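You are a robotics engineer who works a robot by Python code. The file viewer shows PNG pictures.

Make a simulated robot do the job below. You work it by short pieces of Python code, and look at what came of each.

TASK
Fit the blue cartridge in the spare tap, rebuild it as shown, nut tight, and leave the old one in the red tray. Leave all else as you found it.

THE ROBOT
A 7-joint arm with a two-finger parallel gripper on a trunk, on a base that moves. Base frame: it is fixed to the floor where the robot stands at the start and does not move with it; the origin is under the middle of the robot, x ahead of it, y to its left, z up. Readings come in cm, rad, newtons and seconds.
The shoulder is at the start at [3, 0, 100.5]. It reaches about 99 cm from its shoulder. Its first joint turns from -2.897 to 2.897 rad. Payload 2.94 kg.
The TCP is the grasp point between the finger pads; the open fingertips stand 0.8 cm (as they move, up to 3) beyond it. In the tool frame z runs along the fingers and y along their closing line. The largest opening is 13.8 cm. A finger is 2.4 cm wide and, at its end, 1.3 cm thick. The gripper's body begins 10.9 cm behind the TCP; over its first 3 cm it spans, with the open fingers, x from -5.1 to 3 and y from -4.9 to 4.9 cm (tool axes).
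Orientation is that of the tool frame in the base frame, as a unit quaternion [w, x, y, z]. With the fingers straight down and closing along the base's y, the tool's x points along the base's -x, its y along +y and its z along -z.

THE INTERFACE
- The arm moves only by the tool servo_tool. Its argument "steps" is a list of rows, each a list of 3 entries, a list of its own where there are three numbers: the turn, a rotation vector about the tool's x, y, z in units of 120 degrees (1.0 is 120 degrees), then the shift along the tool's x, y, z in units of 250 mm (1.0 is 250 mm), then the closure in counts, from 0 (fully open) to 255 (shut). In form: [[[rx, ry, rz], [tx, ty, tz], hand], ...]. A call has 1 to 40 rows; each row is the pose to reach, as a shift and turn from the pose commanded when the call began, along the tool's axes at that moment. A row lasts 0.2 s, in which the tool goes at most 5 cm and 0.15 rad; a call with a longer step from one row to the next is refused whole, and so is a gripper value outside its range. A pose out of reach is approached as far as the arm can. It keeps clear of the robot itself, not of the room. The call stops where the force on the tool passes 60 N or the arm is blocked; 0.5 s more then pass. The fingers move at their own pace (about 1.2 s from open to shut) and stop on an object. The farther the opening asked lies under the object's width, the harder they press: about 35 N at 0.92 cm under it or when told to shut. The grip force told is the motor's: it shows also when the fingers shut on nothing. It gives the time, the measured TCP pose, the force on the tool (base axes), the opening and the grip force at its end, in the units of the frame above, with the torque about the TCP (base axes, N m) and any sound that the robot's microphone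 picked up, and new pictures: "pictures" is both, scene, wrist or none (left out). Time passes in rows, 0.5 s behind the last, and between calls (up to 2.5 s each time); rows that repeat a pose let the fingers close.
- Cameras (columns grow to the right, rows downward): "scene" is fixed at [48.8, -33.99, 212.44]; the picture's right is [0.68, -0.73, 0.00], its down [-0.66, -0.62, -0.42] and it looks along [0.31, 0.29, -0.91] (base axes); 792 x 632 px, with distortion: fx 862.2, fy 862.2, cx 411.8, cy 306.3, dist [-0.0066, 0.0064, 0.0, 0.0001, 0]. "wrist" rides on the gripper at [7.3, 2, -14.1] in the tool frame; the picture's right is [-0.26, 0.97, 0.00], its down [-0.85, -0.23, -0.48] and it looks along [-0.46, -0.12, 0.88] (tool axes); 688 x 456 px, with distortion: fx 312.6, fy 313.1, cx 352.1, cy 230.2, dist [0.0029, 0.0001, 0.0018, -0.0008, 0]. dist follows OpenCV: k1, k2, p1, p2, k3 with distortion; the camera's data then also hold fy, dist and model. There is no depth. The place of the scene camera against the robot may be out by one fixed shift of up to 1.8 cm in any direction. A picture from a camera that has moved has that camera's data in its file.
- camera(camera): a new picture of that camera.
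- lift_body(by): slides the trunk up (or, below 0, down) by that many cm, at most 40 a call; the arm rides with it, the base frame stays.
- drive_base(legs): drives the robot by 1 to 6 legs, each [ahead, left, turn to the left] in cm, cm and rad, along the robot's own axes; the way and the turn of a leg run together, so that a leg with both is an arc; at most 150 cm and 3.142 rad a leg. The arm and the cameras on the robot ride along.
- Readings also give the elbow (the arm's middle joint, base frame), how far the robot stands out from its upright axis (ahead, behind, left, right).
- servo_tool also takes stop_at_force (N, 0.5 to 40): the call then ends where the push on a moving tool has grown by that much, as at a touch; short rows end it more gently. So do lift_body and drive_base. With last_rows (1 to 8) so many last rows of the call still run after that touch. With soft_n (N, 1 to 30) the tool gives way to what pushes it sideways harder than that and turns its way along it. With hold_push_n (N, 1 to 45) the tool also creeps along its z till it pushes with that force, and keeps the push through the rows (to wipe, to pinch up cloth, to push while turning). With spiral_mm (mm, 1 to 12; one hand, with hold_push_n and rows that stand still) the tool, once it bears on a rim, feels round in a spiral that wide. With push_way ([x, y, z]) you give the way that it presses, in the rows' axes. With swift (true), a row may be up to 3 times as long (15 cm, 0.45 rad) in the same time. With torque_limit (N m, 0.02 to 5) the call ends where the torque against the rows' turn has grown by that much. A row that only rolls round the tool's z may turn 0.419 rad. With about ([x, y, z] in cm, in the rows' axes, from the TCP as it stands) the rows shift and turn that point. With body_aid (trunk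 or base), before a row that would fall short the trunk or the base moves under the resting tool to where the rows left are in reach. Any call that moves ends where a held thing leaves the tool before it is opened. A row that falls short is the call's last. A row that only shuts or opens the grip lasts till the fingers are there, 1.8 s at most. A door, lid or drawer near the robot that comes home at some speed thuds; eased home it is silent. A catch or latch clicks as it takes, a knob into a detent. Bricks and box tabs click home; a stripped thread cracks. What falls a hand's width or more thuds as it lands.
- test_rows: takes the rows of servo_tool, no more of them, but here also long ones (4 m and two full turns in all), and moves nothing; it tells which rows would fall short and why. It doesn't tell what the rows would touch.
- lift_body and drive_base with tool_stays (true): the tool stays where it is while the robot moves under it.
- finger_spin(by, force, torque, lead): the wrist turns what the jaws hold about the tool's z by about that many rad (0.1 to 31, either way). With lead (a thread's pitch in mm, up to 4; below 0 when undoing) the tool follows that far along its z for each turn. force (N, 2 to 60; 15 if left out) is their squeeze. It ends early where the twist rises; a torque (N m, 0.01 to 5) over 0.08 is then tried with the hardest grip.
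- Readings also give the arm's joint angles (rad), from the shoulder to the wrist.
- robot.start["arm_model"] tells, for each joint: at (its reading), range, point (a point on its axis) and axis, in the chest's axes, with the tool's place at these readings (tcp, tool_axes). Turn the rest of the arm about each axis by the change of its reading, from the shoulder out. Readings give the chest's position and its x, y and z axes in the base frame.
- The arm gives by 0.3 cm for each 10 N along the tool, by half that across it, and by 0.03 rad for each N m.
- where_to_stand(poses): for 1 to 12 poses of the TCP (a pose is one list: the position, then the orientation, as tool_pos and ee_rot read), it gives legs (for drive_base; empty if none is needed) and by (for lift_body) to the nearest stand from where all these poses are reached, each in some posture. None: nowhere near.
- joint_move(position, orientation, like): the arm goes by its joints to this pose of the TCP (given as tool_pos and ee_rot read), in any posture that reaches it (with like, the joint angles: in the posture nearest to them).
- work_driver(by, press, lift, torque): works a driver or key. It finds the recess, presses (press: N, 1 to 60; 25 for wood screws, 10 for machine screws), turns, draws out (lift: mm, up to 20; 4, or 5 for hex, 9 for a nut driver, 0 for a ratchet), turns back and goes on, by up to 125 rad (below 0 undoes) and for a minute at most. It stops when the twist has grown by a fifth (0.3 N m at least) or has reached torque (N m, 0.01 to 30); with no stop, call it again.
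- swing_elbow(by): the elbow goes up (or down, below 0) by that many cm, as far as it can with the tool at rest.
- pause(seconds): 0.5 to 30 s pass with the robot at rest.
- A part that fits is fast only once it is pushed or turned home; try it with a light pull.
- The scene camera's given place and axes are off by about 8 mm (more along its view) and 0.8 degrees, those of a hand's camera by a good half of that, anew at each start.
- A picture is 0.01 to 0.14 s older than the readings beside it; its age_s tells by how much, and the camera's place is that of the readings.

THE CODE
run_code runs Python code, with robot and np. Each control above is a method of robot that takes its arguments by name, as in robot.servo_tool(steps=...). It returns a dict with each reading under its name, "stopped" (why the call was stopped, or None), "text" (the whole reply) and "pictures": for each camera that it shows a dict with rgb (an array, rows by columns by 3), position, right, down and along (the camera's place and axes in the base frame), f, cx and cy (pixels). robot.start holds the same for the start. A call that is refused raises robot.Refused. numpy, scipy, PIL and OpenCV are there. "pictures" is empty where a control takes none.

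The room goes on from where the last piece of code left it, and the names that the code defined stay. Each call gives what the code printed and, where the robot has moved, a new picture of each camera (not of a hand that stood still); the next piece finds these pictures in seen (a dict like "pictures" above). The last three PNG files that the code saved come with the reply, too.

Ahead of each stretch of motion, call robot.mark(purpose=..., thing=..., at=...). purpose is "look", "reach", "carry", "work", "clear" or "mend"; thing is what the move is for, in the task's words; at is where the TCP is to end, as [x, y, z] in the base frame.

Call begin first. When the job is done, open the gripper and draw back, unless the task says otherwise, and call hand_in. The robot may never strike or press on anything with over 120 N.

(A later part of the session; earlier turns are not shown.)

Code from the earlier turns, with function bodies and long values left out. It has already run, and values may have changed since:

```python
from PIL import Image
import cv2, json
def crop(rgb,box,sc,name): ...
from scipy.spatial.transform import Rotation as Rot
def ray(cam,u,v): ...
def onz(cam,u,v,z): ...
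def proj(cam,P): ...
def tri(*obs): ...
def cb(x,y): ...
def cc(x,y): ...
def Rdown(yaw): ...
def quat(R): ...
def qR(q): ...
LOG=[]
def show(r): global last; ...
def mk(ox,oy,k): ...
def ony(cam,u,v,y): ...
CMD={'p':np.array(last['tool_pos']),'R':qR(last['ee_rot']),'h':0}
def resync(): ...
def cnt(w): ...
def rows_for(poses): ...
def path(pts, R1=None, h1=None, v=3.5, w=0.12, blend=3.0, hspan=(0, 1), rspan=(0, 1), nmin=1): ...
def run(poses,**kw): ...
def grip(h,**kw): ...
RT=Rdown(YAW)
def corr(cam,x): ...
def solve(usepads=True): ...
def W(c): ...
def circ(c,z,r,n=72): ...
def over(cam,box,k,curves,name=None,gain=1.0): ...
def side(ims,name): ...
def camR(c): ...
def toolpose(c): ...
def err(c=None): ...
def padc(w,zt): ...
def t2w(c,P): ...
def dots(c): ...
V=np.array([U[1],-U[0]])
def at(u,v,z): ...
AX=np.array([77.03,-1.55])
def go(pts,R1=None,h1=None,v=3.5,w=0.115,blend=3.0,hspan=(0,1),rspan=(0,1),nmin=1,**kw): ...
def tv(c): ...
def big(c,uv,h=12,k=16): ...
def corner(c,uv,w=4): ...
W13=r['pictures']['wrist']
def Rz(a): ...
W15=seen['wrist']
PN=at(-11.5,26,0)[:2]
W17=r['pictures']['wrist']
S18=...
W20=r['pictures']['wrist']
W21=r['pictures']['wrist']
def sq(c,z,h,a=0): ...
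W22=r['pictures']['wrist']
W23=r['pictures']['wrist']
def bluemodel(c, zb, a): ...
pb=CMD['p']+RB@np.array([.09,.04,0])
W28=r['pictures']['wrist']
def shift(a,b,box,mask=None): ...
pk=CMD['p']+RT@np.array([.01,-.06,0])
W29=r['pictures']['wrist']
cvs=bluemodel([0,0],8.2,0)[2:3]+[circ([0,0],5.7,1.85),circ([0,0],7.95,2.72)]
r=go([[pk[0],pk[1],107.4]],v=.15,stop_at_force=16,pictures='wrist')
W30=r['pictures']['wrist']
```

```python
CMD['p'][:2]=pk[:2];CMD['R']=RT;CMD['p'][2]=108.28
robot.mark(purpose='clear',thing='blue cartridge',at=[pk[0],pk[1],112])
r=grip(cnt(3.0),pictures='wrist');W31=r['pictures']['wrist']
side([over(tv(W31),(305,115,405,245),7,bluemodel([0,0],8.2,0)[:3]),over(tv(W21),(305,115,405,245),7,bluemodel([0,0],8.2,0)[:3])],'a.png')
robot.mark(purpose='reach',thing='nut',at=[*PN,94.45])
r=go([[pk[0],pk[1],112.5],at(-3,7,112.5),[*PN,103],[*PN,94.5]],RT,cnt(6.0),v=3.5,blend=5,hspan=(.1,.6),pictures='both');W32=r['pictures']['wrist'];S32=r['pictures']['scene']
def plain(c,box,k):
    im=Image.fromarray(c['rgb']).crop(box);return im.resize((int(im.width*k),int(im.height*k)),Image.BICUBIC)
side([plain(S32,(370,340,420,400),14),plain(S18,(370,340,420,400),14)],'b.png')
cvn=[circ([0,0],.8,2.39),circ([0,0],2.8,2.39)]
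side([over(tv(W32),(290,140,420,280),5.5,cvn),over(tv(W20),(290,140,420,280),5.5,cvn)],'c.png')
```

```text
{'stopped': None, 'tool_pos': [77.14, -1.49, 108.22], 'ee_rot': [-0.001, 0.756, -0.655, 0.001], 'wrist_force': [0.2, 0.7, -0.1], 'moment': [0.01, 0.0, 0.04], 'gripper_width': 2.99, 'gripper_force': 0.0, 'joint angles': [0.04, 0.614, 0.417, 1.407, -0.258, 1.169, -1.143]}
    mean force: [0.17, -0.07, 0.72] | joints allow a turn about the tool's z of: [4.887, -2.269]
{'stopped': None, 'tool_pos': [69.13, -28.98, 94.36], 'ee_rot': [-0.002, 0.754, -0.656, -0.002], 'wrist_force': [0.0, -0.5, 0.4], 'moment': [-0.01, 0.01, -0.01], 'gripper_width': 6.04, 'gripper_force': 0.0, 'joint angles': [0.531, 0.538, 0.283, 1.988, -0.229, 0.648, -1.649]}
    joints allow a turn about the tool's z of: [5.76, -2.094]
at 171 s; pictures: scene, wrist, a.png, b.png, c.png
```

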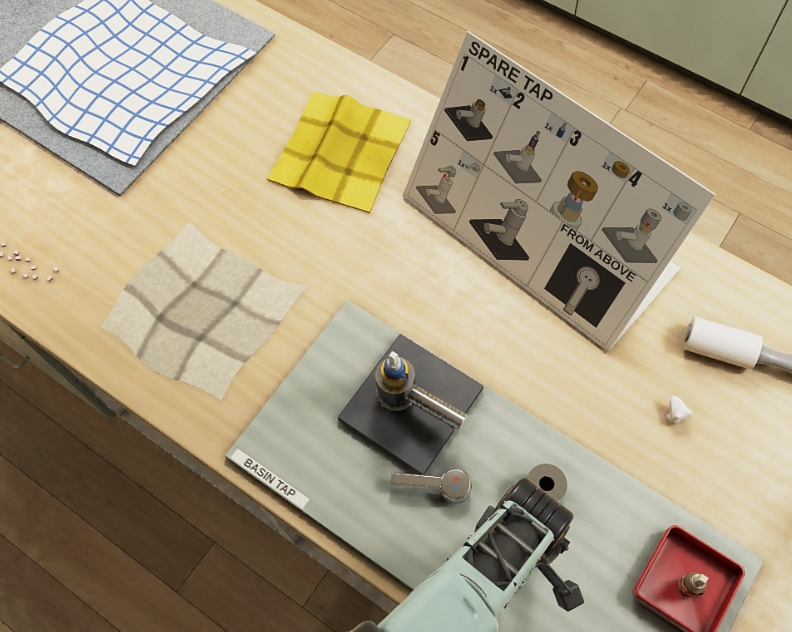

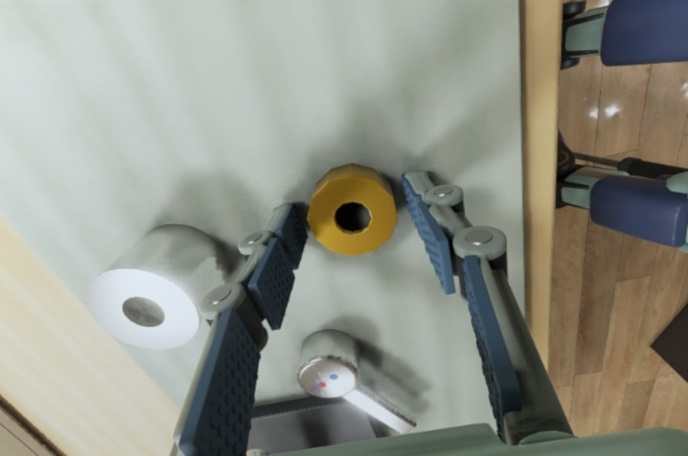

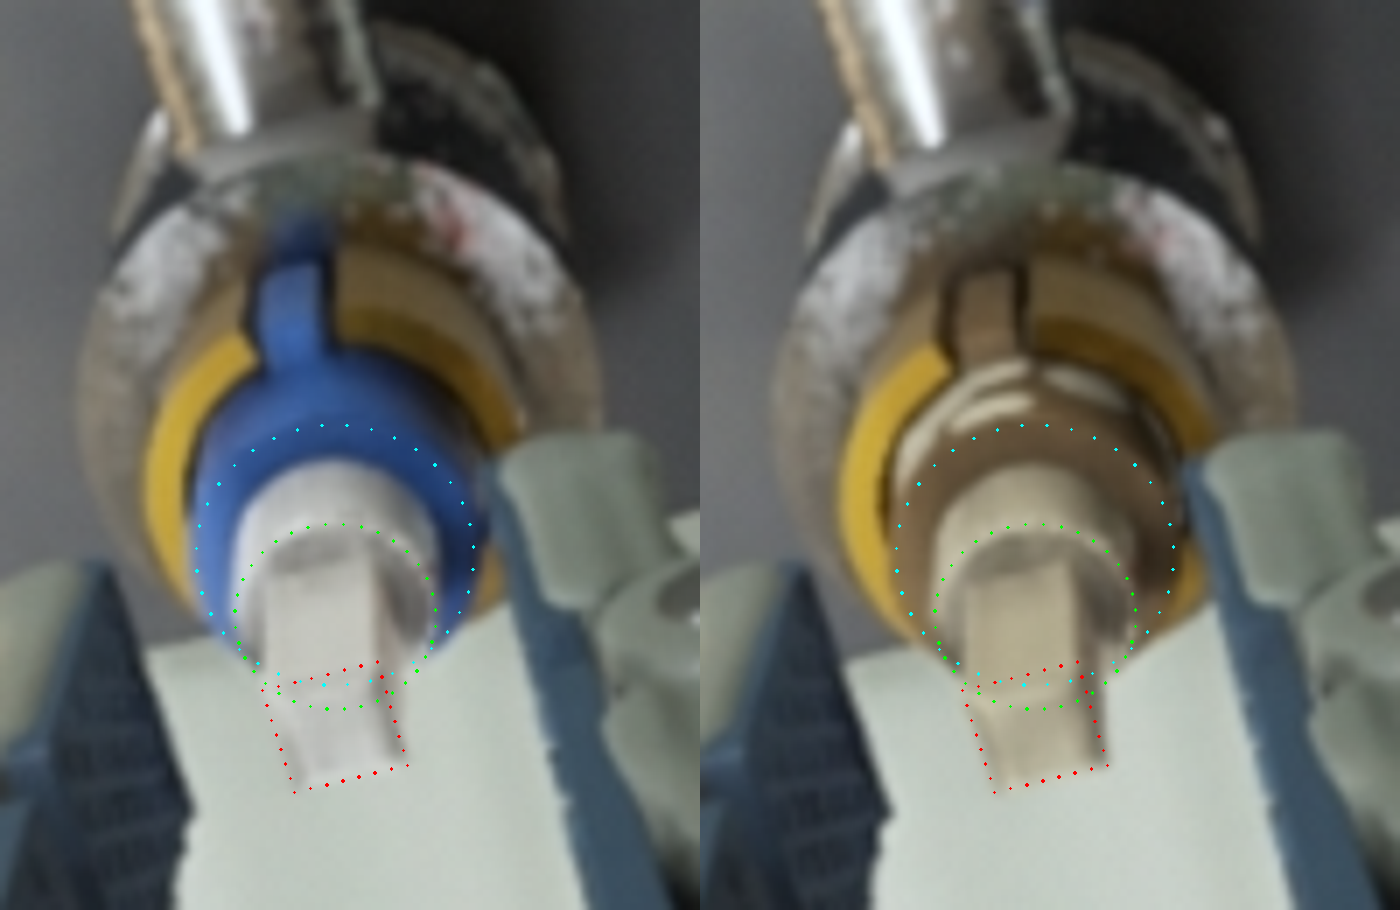

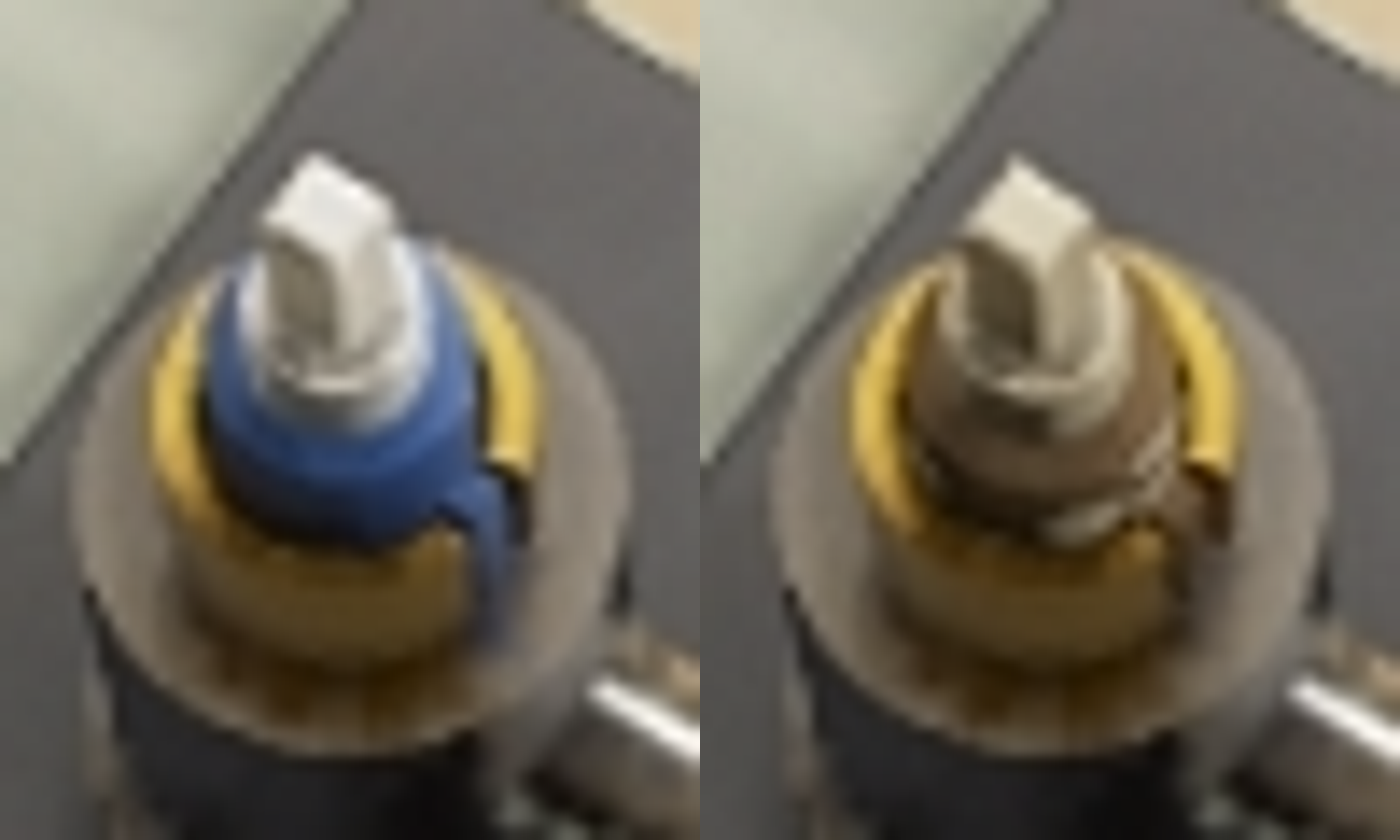

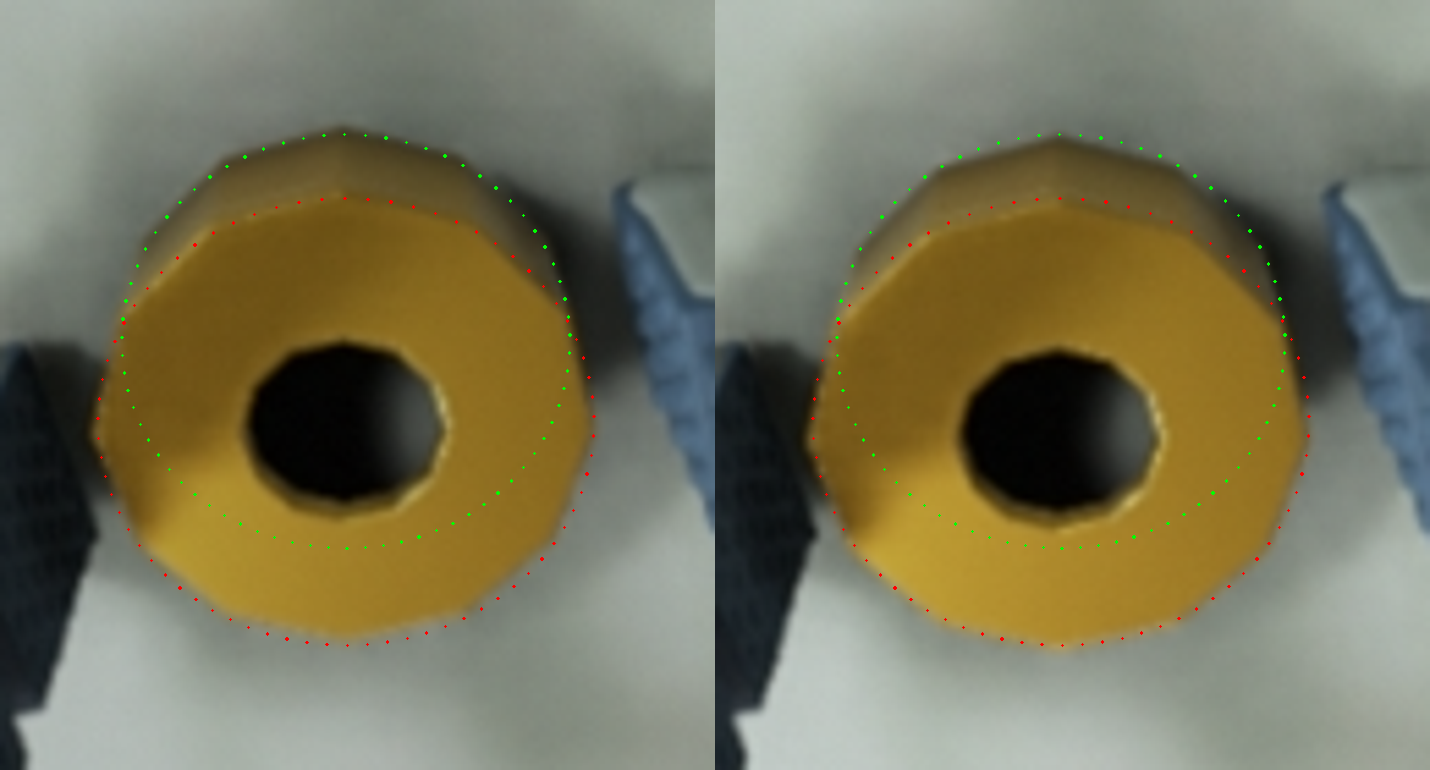

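```python
pq=CMD['p']+RT@np.array([.07,-.02,0])
robot.mark(purpose='carry',thing='nut',at=[*AX,110.8])
r=run([(pq,RT,cnt(5.4)),(pq,RT,255)]+[(pq,RT,255)]*2,pictures='wrist');W33=r['pictures']['wrist']
RS=RT@Rz(np.radians(-90))
AX2=pk[:2]+.03*V
r=go([[pq[0],pq[1],102],at(-3,7,112),[*AX2,112],[*AX2,110.8]],RS,v=2.5,blend=5,rspan=(.12,.9),pictures='wrist');W34=r['pictures']['wrist']
def tapcv(zt,c=(0,0)): return [circ(c,zt-102.35,1.85),circ(c,zt-100.1,2.72),circ(c,zt-103.75,1.3)]
side([over(tv(W34),(295,110,415,270),6,cvn+tapcv(110.85)),over(tv(W17),(295,110,415,270),6,cvn+tapcv(111.3))],'a.png')
```

```text
{'stopped': None, 'tool_pos': [69.34, -28.92, 94.49], 'ee_rot': [-0.001, 0.754, -0.656, -0.003], 'wrist_force': [0.6, -0.5, 0.3], 'moment': [-0.03, 0.04, -0.03], 'gripper_width': 4.6, 'gripper_force': 35.1, 'joint angles': [0.532, 0.539, 0.283, 1.984, -0.229, 0.649, -1.651]}
    mean force: [-0.41, -0.05, -0.07] | joints allow a turn about the tool's z of: [5.76, -2.094]
{'stopped': None, 'tool_pos': [77.2, -1.6, 110.8], 'ee_rot': [-0.001, 0.998, 0.068, 0.002], 'wrist_force': [-0.2, 0.0, -1.8], 'moment': [0.03, 0.02, 0.02], 'gripper_width': 4.6, 'gripper_force': 34.6, 'joint angles': [0.213, 0.654, 0.705, 1.368, -0.426, 1.267, -2.602]}
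    joints allow a turn about the tool's z of: [6.283, -0.698]
at 177 s; pictures: scene, wrist, a.png
```

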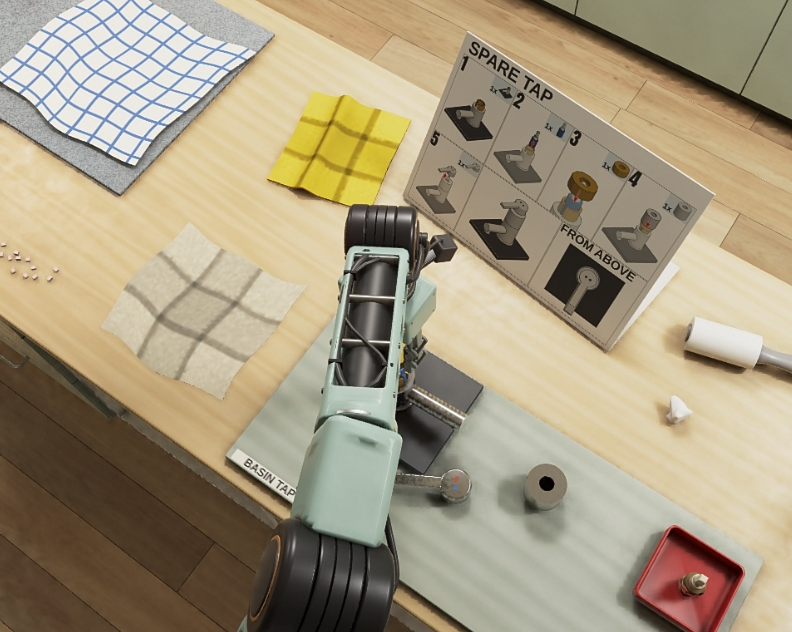

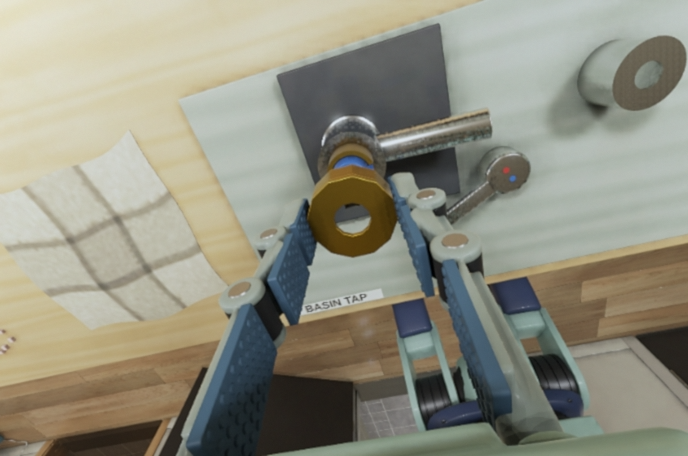

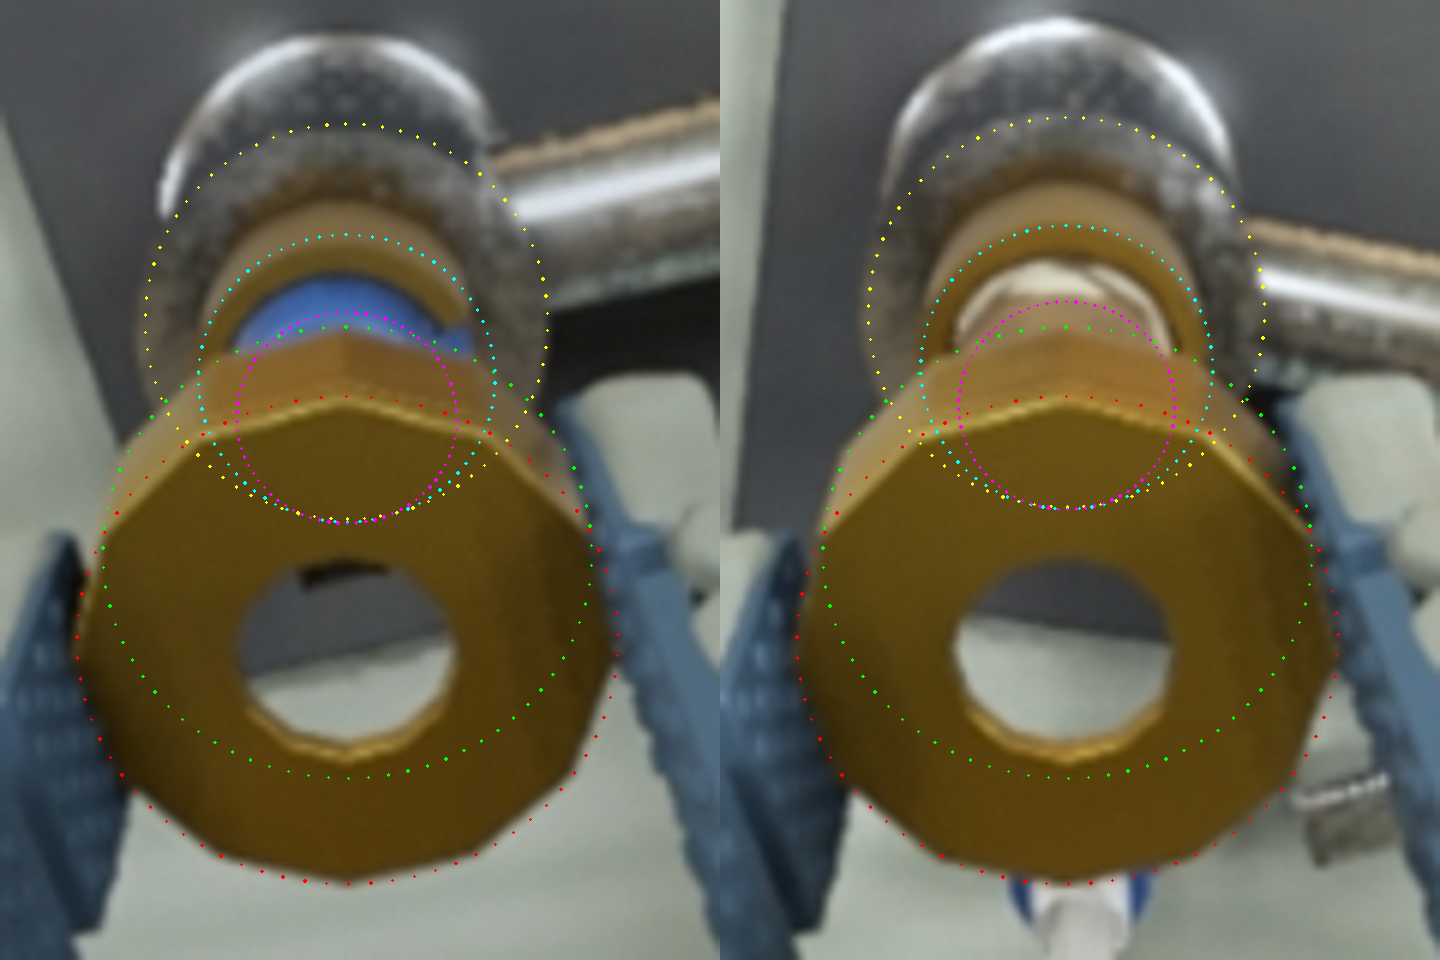

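```python
pn2=CMD['p']+RS@np.array([-.06,-.04,0])
robot.mark(purpose='carry',thing='nut',at=[pn2[0],pn2[1],105.35])
r=go([[pn2[0],pn2[1],109.8],[pn2[0],pn2[1],104.7]],v=.35,blend=.5,stop_at_force=4,pictures='wrist');W35=r['pictures']['wrist']
zt=r['tool_pos'][2]
side([over(tv(W35),(295,125,415,270),6,cvn+tapcv(zt)[1:2]),over(tv(W15),(295,125,415,270),6,cvn+tapcv(105.29)[1:2])],'a.png')
```

```text
{'stopped': "stopped in row 20: the force on the tool changed by as much as was asked; the commanded pose now lies on the row's line, as far along as the tool got", 'tool_pos': [77.09, -1.45, 105.4], 'ee_rot': [-0.001, 0.998, 0.068, 0.002], 'wrist_force': [0.2, -0.1, -0.3], 'moment': [-0.04, 0.04, 0.02], 'gripper_width': 4.6, 'gripper_force': 34.8, 'joint angles': [0.204, 0.705, 0.679, 1.445, -0.463, 1.15, -2.573]}
    joints allow a turn about the tool's z of: [6.283, -0.698] | stopped in row 20: the force on the tool changed by as much as was asked; the commanded pose now lies on the row's line, as far along as the tool got
at 182 s; pictures: scene, wrist, a.png
```

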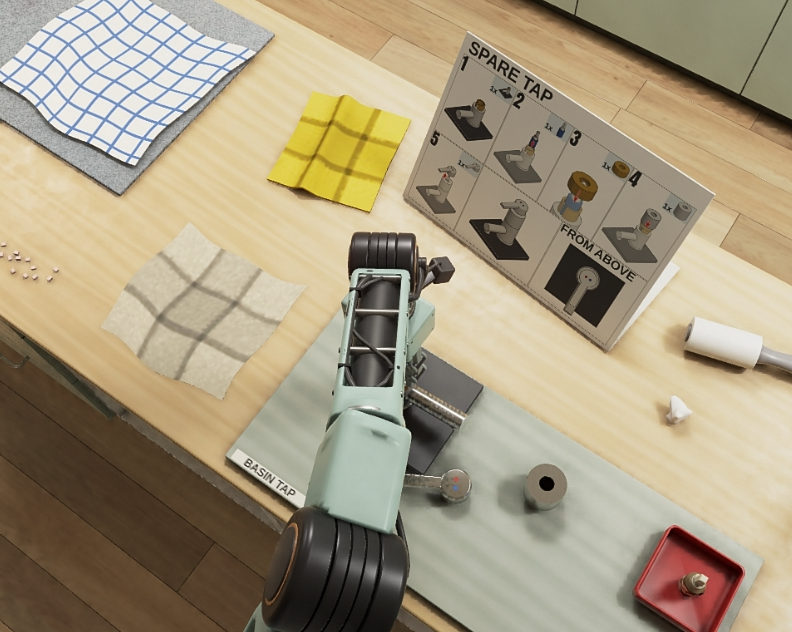

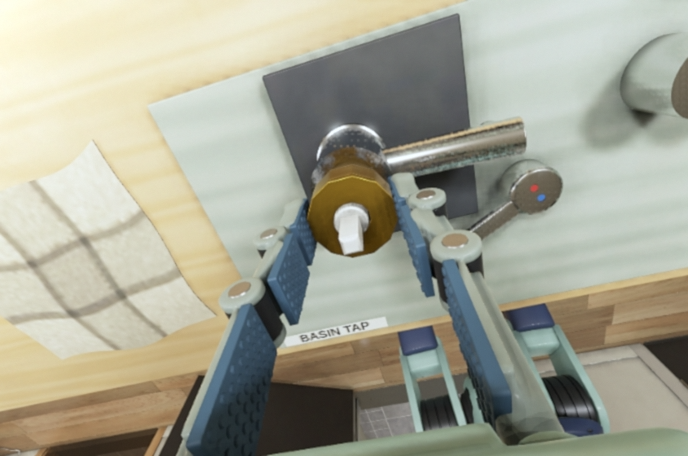

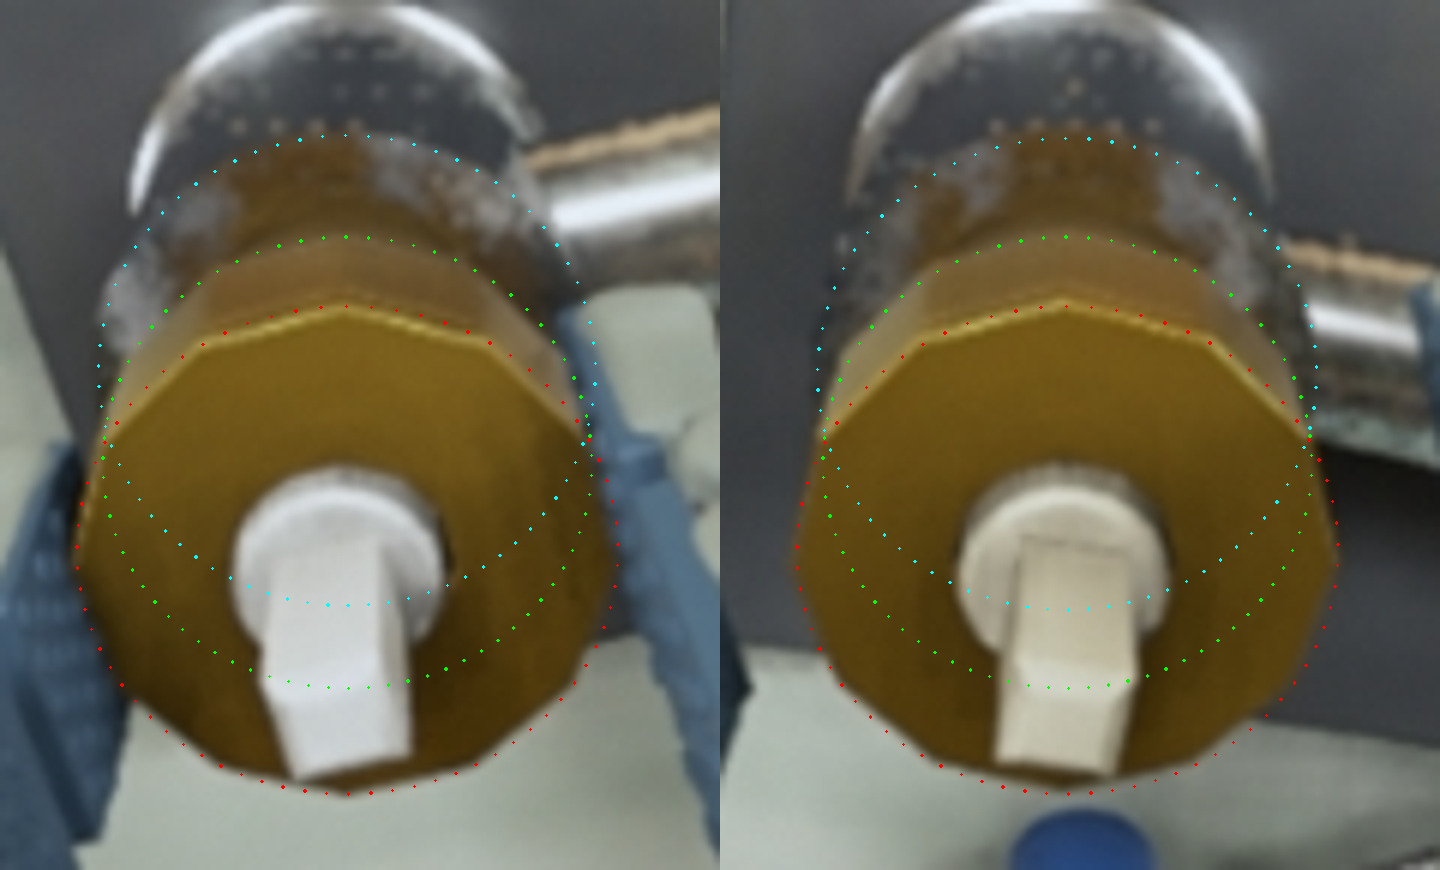

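```python
CMD['p'][:2]=pn2[:2];CMD['R']=RS
def twist_rows(ang,dz,h,step=.36,pre=0.,dxy=(0,0)):
    n=int(np.ceil(abs(ang)/step*1.12));T=np.linspace(0,1,401);vel=np.minimum(1,np.minimum(T,1-T)/.1+.02);Sx=np.cumsum(vel);Sx=(Sx-Sx[0])/(Sx[-1]-Sx[0])
    out=[]
    for k in range(1,n+1):
        u=np.interp(k/n,T,Sx);f=min(1,k/2)
        out.append([[0,0,ang*u/np.radians(120)],[dxy[0]*f/25,dxy[1]*f/25,(dz*u+pre*f)/25],h])
    return out
def runrows(rows,**kw):
    r=robot.servo_tool(steps=rows,**kw);show(r);LOG.append(r);CMD['h']=rows[-1][2]
    if r['stopped']: resync()
    else:
        CMD['p']=CMD['p']+CMD['R']@(np.array(rows[-1][1])*25);CMD['R']=CMD['R']@Rot.from_rotvec(np.array(rows[-1][0])*np.radians(120)).as_matrix()
    return r
ST=np.radians(300)
rows=twist_rows(ST,.15*300/360,255,pre=.12,dxy=(0,-.02))
print(len(rows),robot.test_rows(steps=rows)['text'])
robot.mark(purpose='work',thing='nut',at=[pn2[0],pn2[1],105.2])
r=runrows(rows,torque_limit=.3,pictures='wrist');W36=r['pictures']['wrist']
zt=r['tool_pos'][2]
side([over(tv(W36),(295,125,415,270),6,cvn+tapcv(zt)[1:2]),over(tv(W35),(295,125,415,270),6,cvn+tapcv(105.4)[1:2])],'a.png')
```

```text
17 every row is in reach
{'stopped': None, 'tool_pos': [77.01, -1.55, 105.22], 'ee_rot': [0.0, 0.83, 0.558, 0.002], 'wrist_force': [0.5, -0.6, 3.1], 'moment': [-0.01, 0.01, 0.05], 'gripper_width': 4.6, 'gripper_force': 34.8, 'joint angles': [-0.534, 0.653, -0.456, 1.445, 0.304, 1.11, 2.143]}
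    joints allow a turn about the tool's z of: [1.222, -5.934]
at 186 s; pictures: scene, wrist, a.png
```

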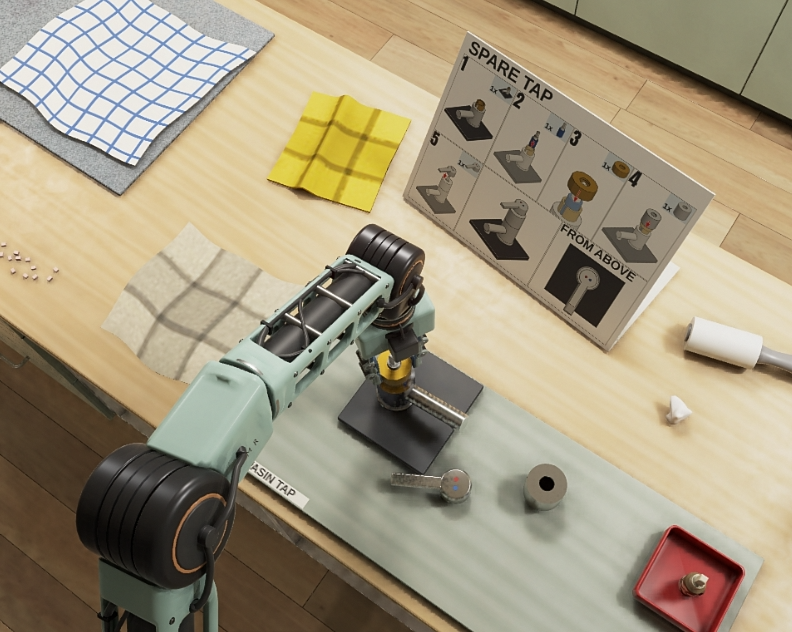

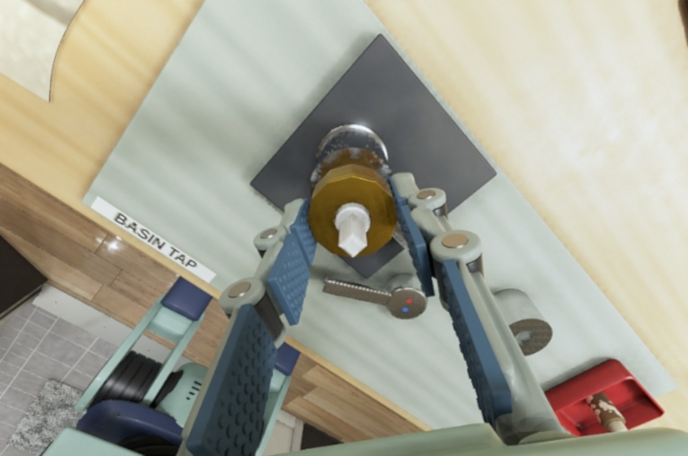

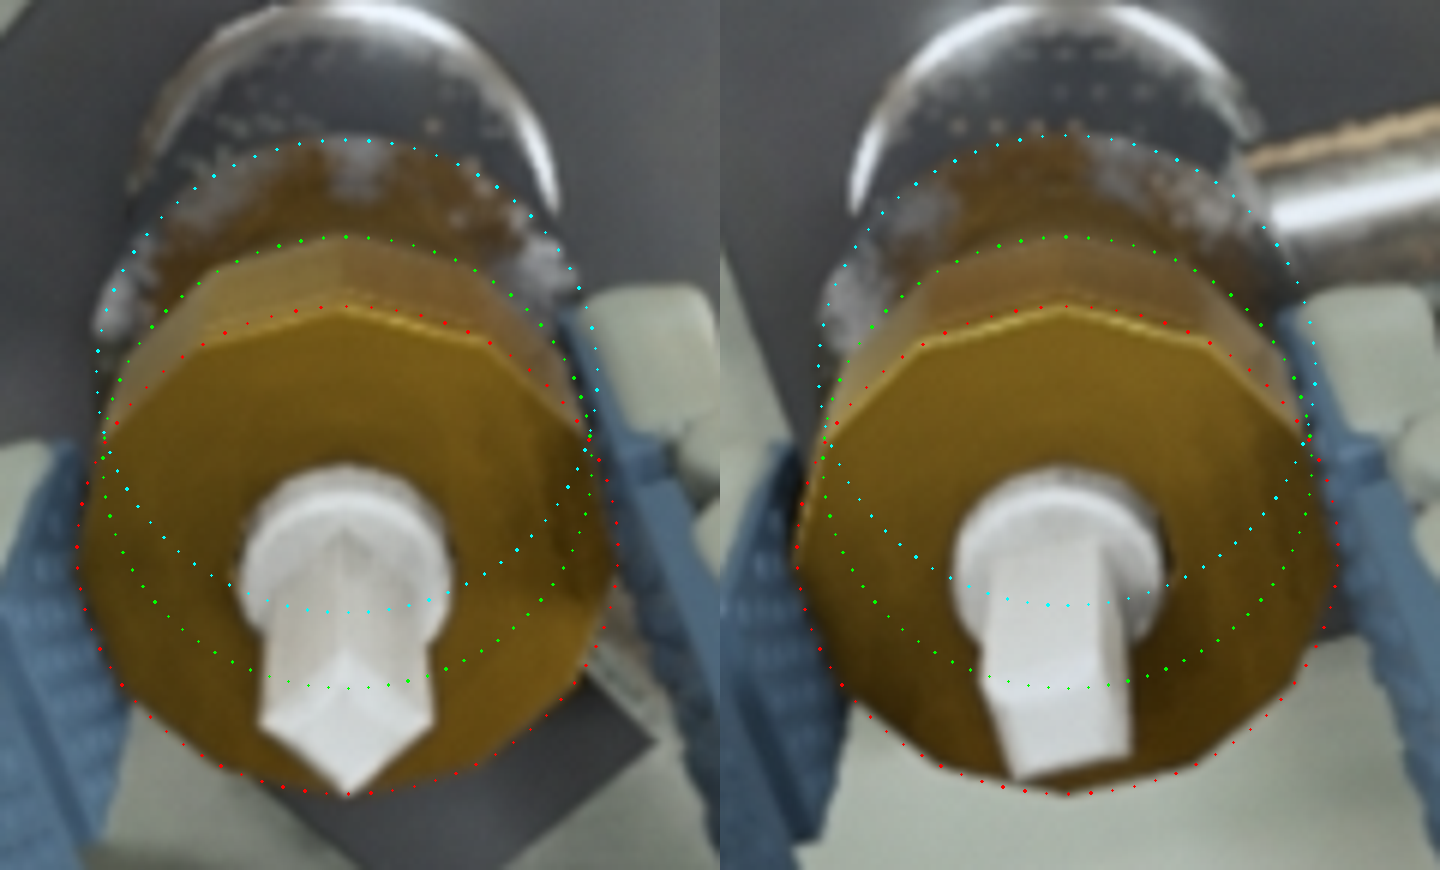

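```python
HO=cnt(5.7)
def regrip(back):
    rows=[[[0,0,0],[0,0,-.09/25],HO]]*2+twist_rows(-back,0,HO,step=.40)
    for q in rows[2:]: q[1]=[0,0,-.09/25]
    rows=rows+[[rows[-1][0],rows[-1][1],255]]
    return runrows(rows,pictures='none')
robot.mark(purpose='work',thing='nut',at=[pn2[0],pn2[1],104.95])
for step in (.36,.25):
    r=regrip(ST)
    if r['stopped']: break
    r=runrows(twist_rows(ST,.15*300/360,255,step=step,pre=.09),torque_limit=.25,pictures='wrist')
    if r['stopped']: break
W37=r['pictures']['wrist'];zt=r['tool_pos'][2]
side([over(tv(W37),(295,125,415,270),6,cvn+tapcv(zt)[1:2]),over(tv(W13),(295,125,415,270),6,cvn+tapcv(104.8)[1:2])],'a.png')
```

```text
{'stopped': None, 'tool_pos': [77.03, -1.55, 105.21], 'ee_rot': [0.001, 0.998, 0.069, 0.0], 'wrist_force': [-0.3, 0.4, 0.1], 'moment': [-0.01, -0.01, 0.0], 'gripper_width': 4.66, 'gripper_force': 34.9, 'joint angles': [0.202, 0.712, 0.681, 1.44, -0.468, 1.155, -2.567]}
    joints allow a turn about the tool's z of: [6.283, -0.698]
{'stopped': None, 'tool_pos': [76.99, -1.56, 105.14], 'ee_rot': [-0.001, 0.831, 0.557, 0.001], 'wrist_force': [1.1, 1.8, 2.1], 'moment': [-0.06, 0.15, 0.05], 'gripper_width': 4.66, 'gripper_force': 34.9, 'joint angles': [-0.532, 0.654, -0.454, 1.447, 0.305, 1.107, 2.147]}
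    joints allow a turn about the tool's z of: [1.222, -5.934]
{'stopped': None, 'tool_pos': [76.97, -1.58, 105.19], 'ee_rot': [-0.001, 0.998, 0.07, -0.001], 'wrist_force': [0.6, -1.1, -0.6], 'moment': [0.0, 0.01, 0.04], 'gripper_width': 4.66, 'gripper_force': 34.8, 'joint angles': [0.206, 0.712, 0.684, 1.443, -0.468, 1.154, -2.571]}
    joints allow a turn about the tool's z of: [6.283, -0.698]
{'stopped': None, 'tool_pos': [77.02, -1.71, 105.01], 'ee_rot': [0.0, 0.83, 0.557, 0.0], 'wrist_force': [1.2, -0.1, 2.2], 'moment': [0.03, -0.05, 0.02], 'gripper_width': 4.66, 'gripper_force': 34.9, 'joint angles': [-0.531, 0.658, -0.454, 1.445, 0.304, 1.11, 2.145]}
    joints allow a turn about the tool's z of: [1.222, -5.934]
at 205 s; pictures: scene, wrist, a.png
```

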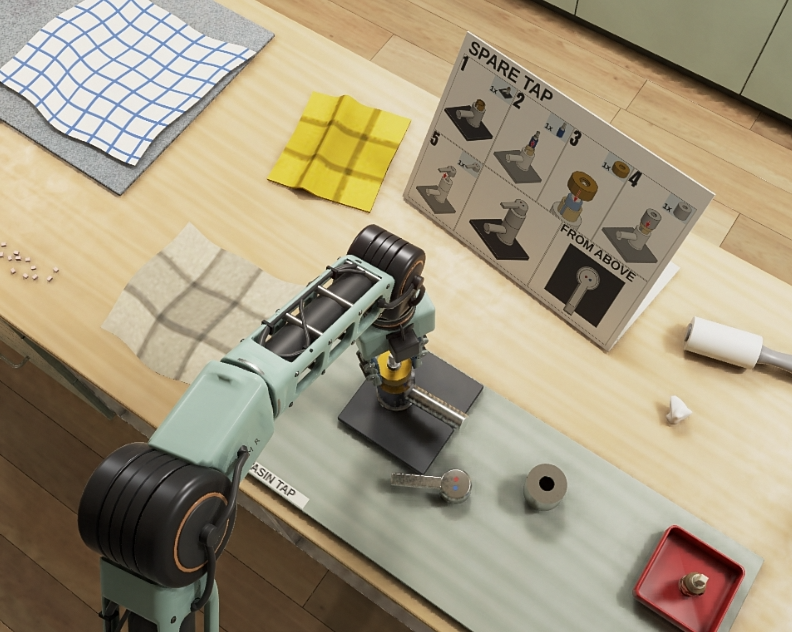

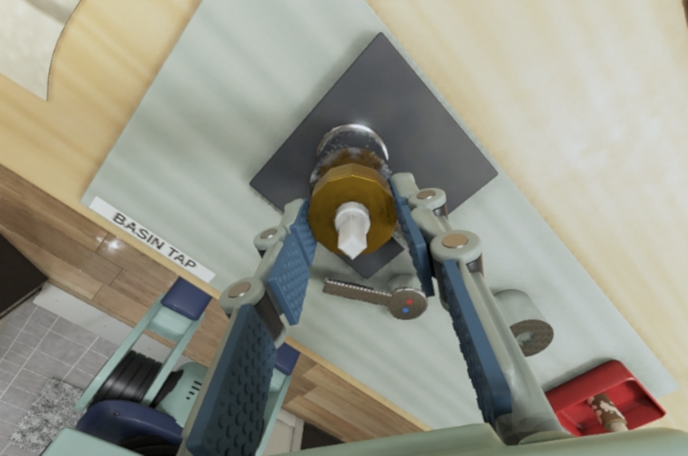

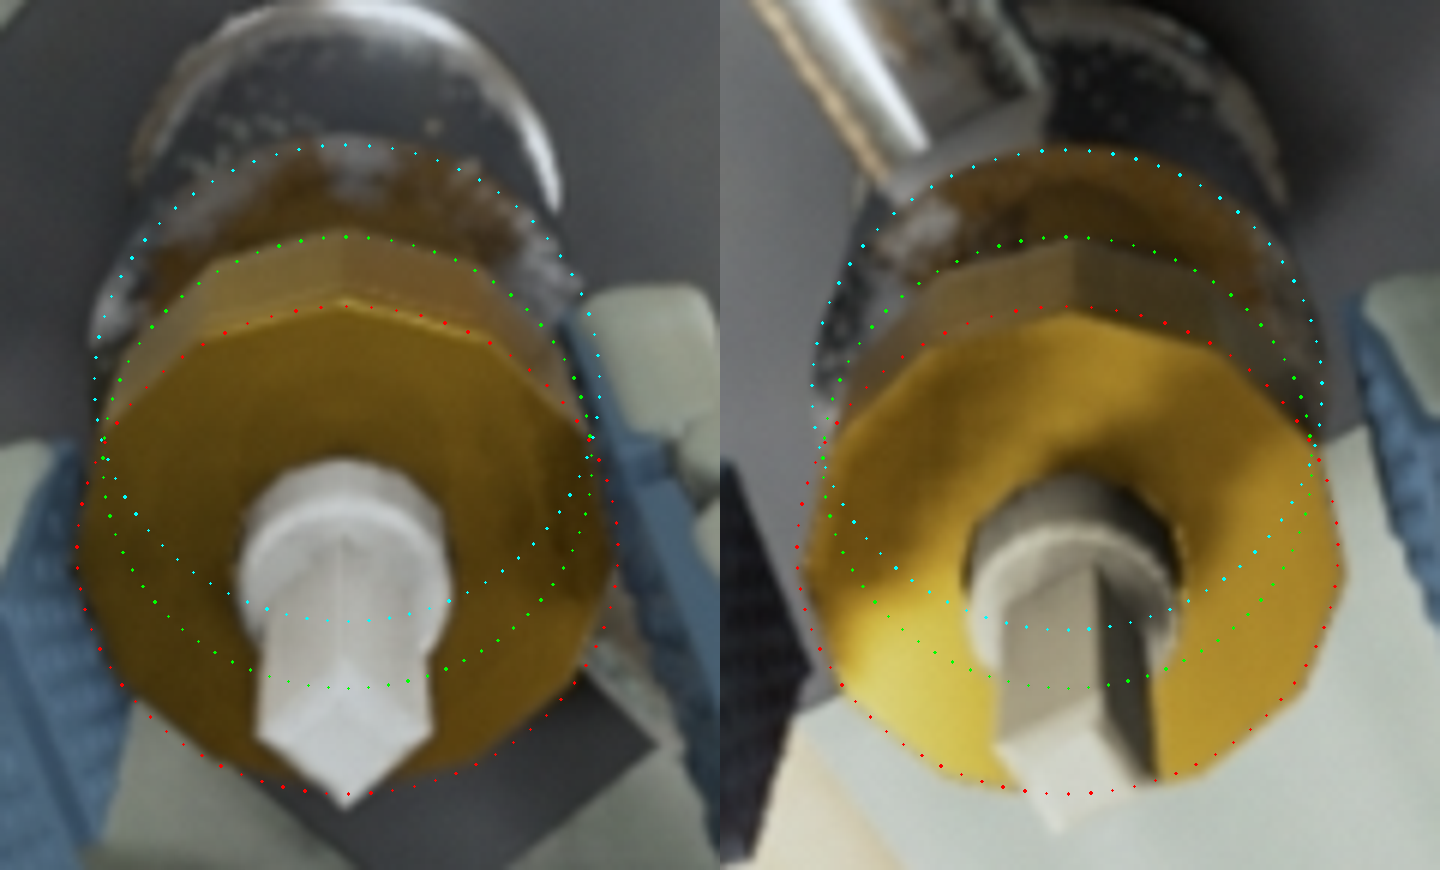

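```python
robot.mark(purpose='work',thing='nut',at=[pn2[0],pn2[1],104.85])
r=regrip(ST)
tot=0
for a in (3.0,ST-3.0):
    r=runrows(twist_rows(a,.15*a/6.283,255,step=.085,pre=.06 if tot==0 else 0),torque_limit=.25,pictures='wrist');tot+=a
    if r['stopped']: break
W38=r['pictures']['wrist'];zt=r['tool_pos'][2]
print(np.degrees(Rot.from_matrix(RS.T@qR(r['ee_rot'])).as_rotvec()))
side([over(tv(W38),(295,125,415,270),6,cvn+tapcv(zt)[1:2]),over(tv(W13),(295,125,415,270),6,cvn+tapcv(104.8)[1:2])],'a.png')
```

```text
{'stopped': None, 'tool_pos': [77.13, -1.5, 104.94], 'ee_rot': [0.0, 0.998, 0.07, -0.001], 'wrist_force': [0.2, -0.5, -0.1], 'moment': [0.1, 0.12, 0.0], 'gripper_width': 4.66, 'gripper_force': 34.6, 'joint angles': [0.206, 0.719, 0.686, 1.44, -0.471, 1.154, -2.571]}
    joints allow a turn about the tool's z of: [6.283, -0.698]
{'stopped': None, 'tool_pos': [77.04, -1.52, 104.81], 'ee_rot': [0.001, -0.138, 0.99, 0.001], 'wrist_force': [0.1, -0.5, -0.1], 'moment': [0.02, -0.07, 0.07], 'gripper_width': 4.66, 'gripper_force': 34.4, 'joint angles': [-0.211, 0.616, 0.031, 1.45, -0.021, 1.075, 0.131]}
    joints allow a turn about the tool's z of: [3.491, -3.665]
{'stopped': 'stopped in row 7: the torque grew by the amount asked; the commanded pose is now the measured one', 'tool_pos': [77.05, -1.51, 104.81], 'ee_rot': [0.001, 0.032, 0.999, 0.0], 'wrist_force': [0.4, -0.3, 1.3], 'moment': [-0.22, 0.11, -0.29], 'gripper_width': 4.66, 'gripper_force': 34.3, 'joint angles': [-0.262, 0.616, -0.042, 1.449, 0.028, 1.075, 0.438]}
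    joints allow a turn about the tool's z of: [3.142, -4.014] | stopped in row 7: the torque grew by the amount asked; the commanded pose is now the measured one
[  -0.17   -0.01 -168.53]
at 221 s; pictures: scene, wrist, a.png
```

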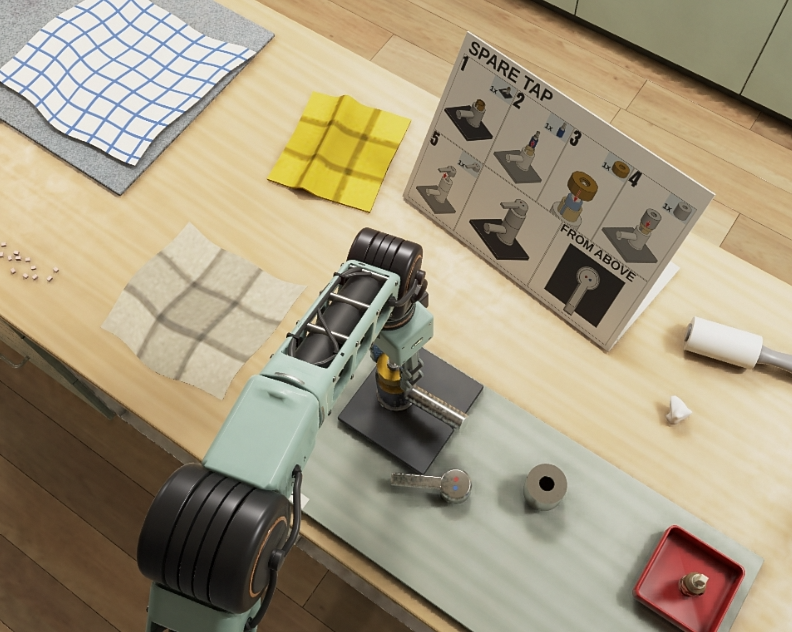

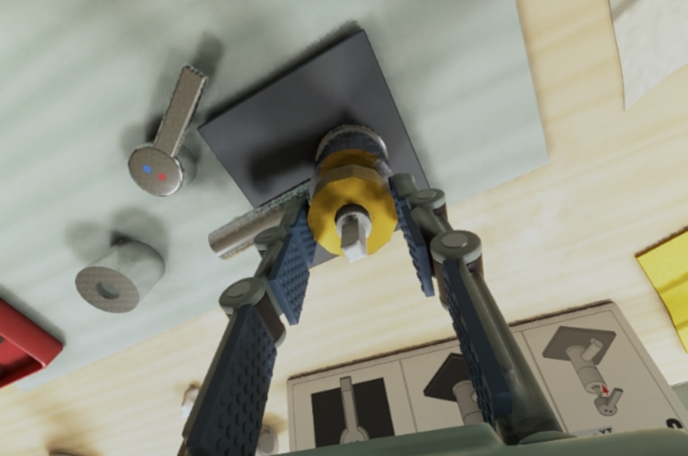

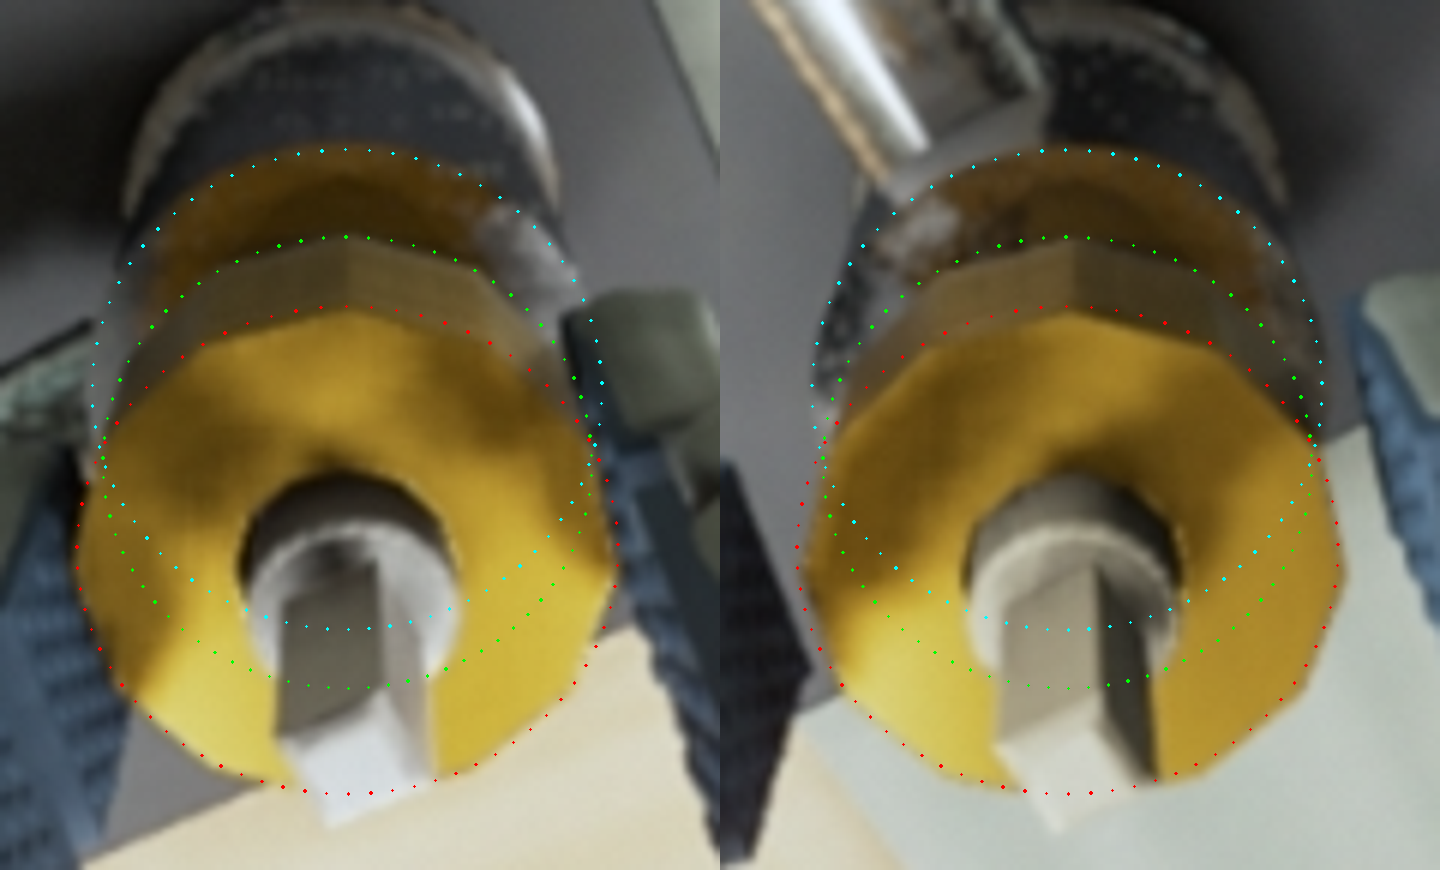

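```python
def yawof(r):
    R=qR(r['ee_rot']);return np.degrees(np.arctan2(-R[1,0],-R[0,0]))
robot.mark(purpose='work',thing='nut',at=[pn2[0],pn2[1],104.8])
print(yawof(last))
for i in range(3):
    r=runrows([[[0,0,a/np.radians(120)],[0,0,0],255] for a in (.018,.036)],pictures='wrist');print(yawof(r),r['moment'])
    if r['stopped'] or r['moment'][2]>.65: break
W39=r['pictures']['wrist']
side([over(tv(W39),(295,125,415,270),6,cvn),over(tv(W38),(295,125,415,270),6,cvn)],'a.png')
```

```text
-3.669349524187948
{'stopped': None, 'tool_pos': [77.05, -1.51, 104.81], 'ee_rot': [0.001, 0.035, 0.999, 0.001], 'wrist_force': [1.0, 0.1, 0.7], 'moment': [0.09, 0.09, 0.45], 'gripper_width': 4.66, 'gripper_force': 34.2, 'joint angles': [-0.264, 0.616, -0.044, 1.449, 0.028, 1.075, 0.449]}
    joints allow a turn about the tool's z of: [3.142, -4.014]
-4.0131922656917025 [0.09, 0.09, 0.45]
{'stopped': None, 'tool_pos': [77.06, -1.51, 104.81], 'ee_rot': [0.001, 0.053, 0.999, 0.0], 'wrist_force': [0.4, -0.6, -0.2], 'moment': [0.0, 0.0, 0.5], 'gripper_width': 4.66, 'gripper_force': 34.4, 'joint angles': [-0.267, 0.616, -0.051, 1.449, 0.033, 1.075, 0.475]}
    joints allow a turn about the tool's z of: [3.142, -4.189]
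-6.07374395425712 [0.0, 0.0, 0.5]
{'stopped': None, 'tool_pos': [77.06, -1.51, 104.81], 'ee_rot': [0.001, 0.07, 0.998, 0.0], 'wrist_force': [-0.2, 0.0, 0.0], 'moment': [-0.01, 0.04, 0.57], 'gripper_width': 4.66, 'gripper_force': 34.8, 'joint angles': [-0.272, 0.616, -0.059, 1.449, 0.038, 1.075, 0.508]}
    joints allow a turn about the tool's z of: [2.967, -4.189]
-8.024350300855652 [-0.01, 0.04, 0.57]
at 222 s; pictures: scene, wrist, a.png
```

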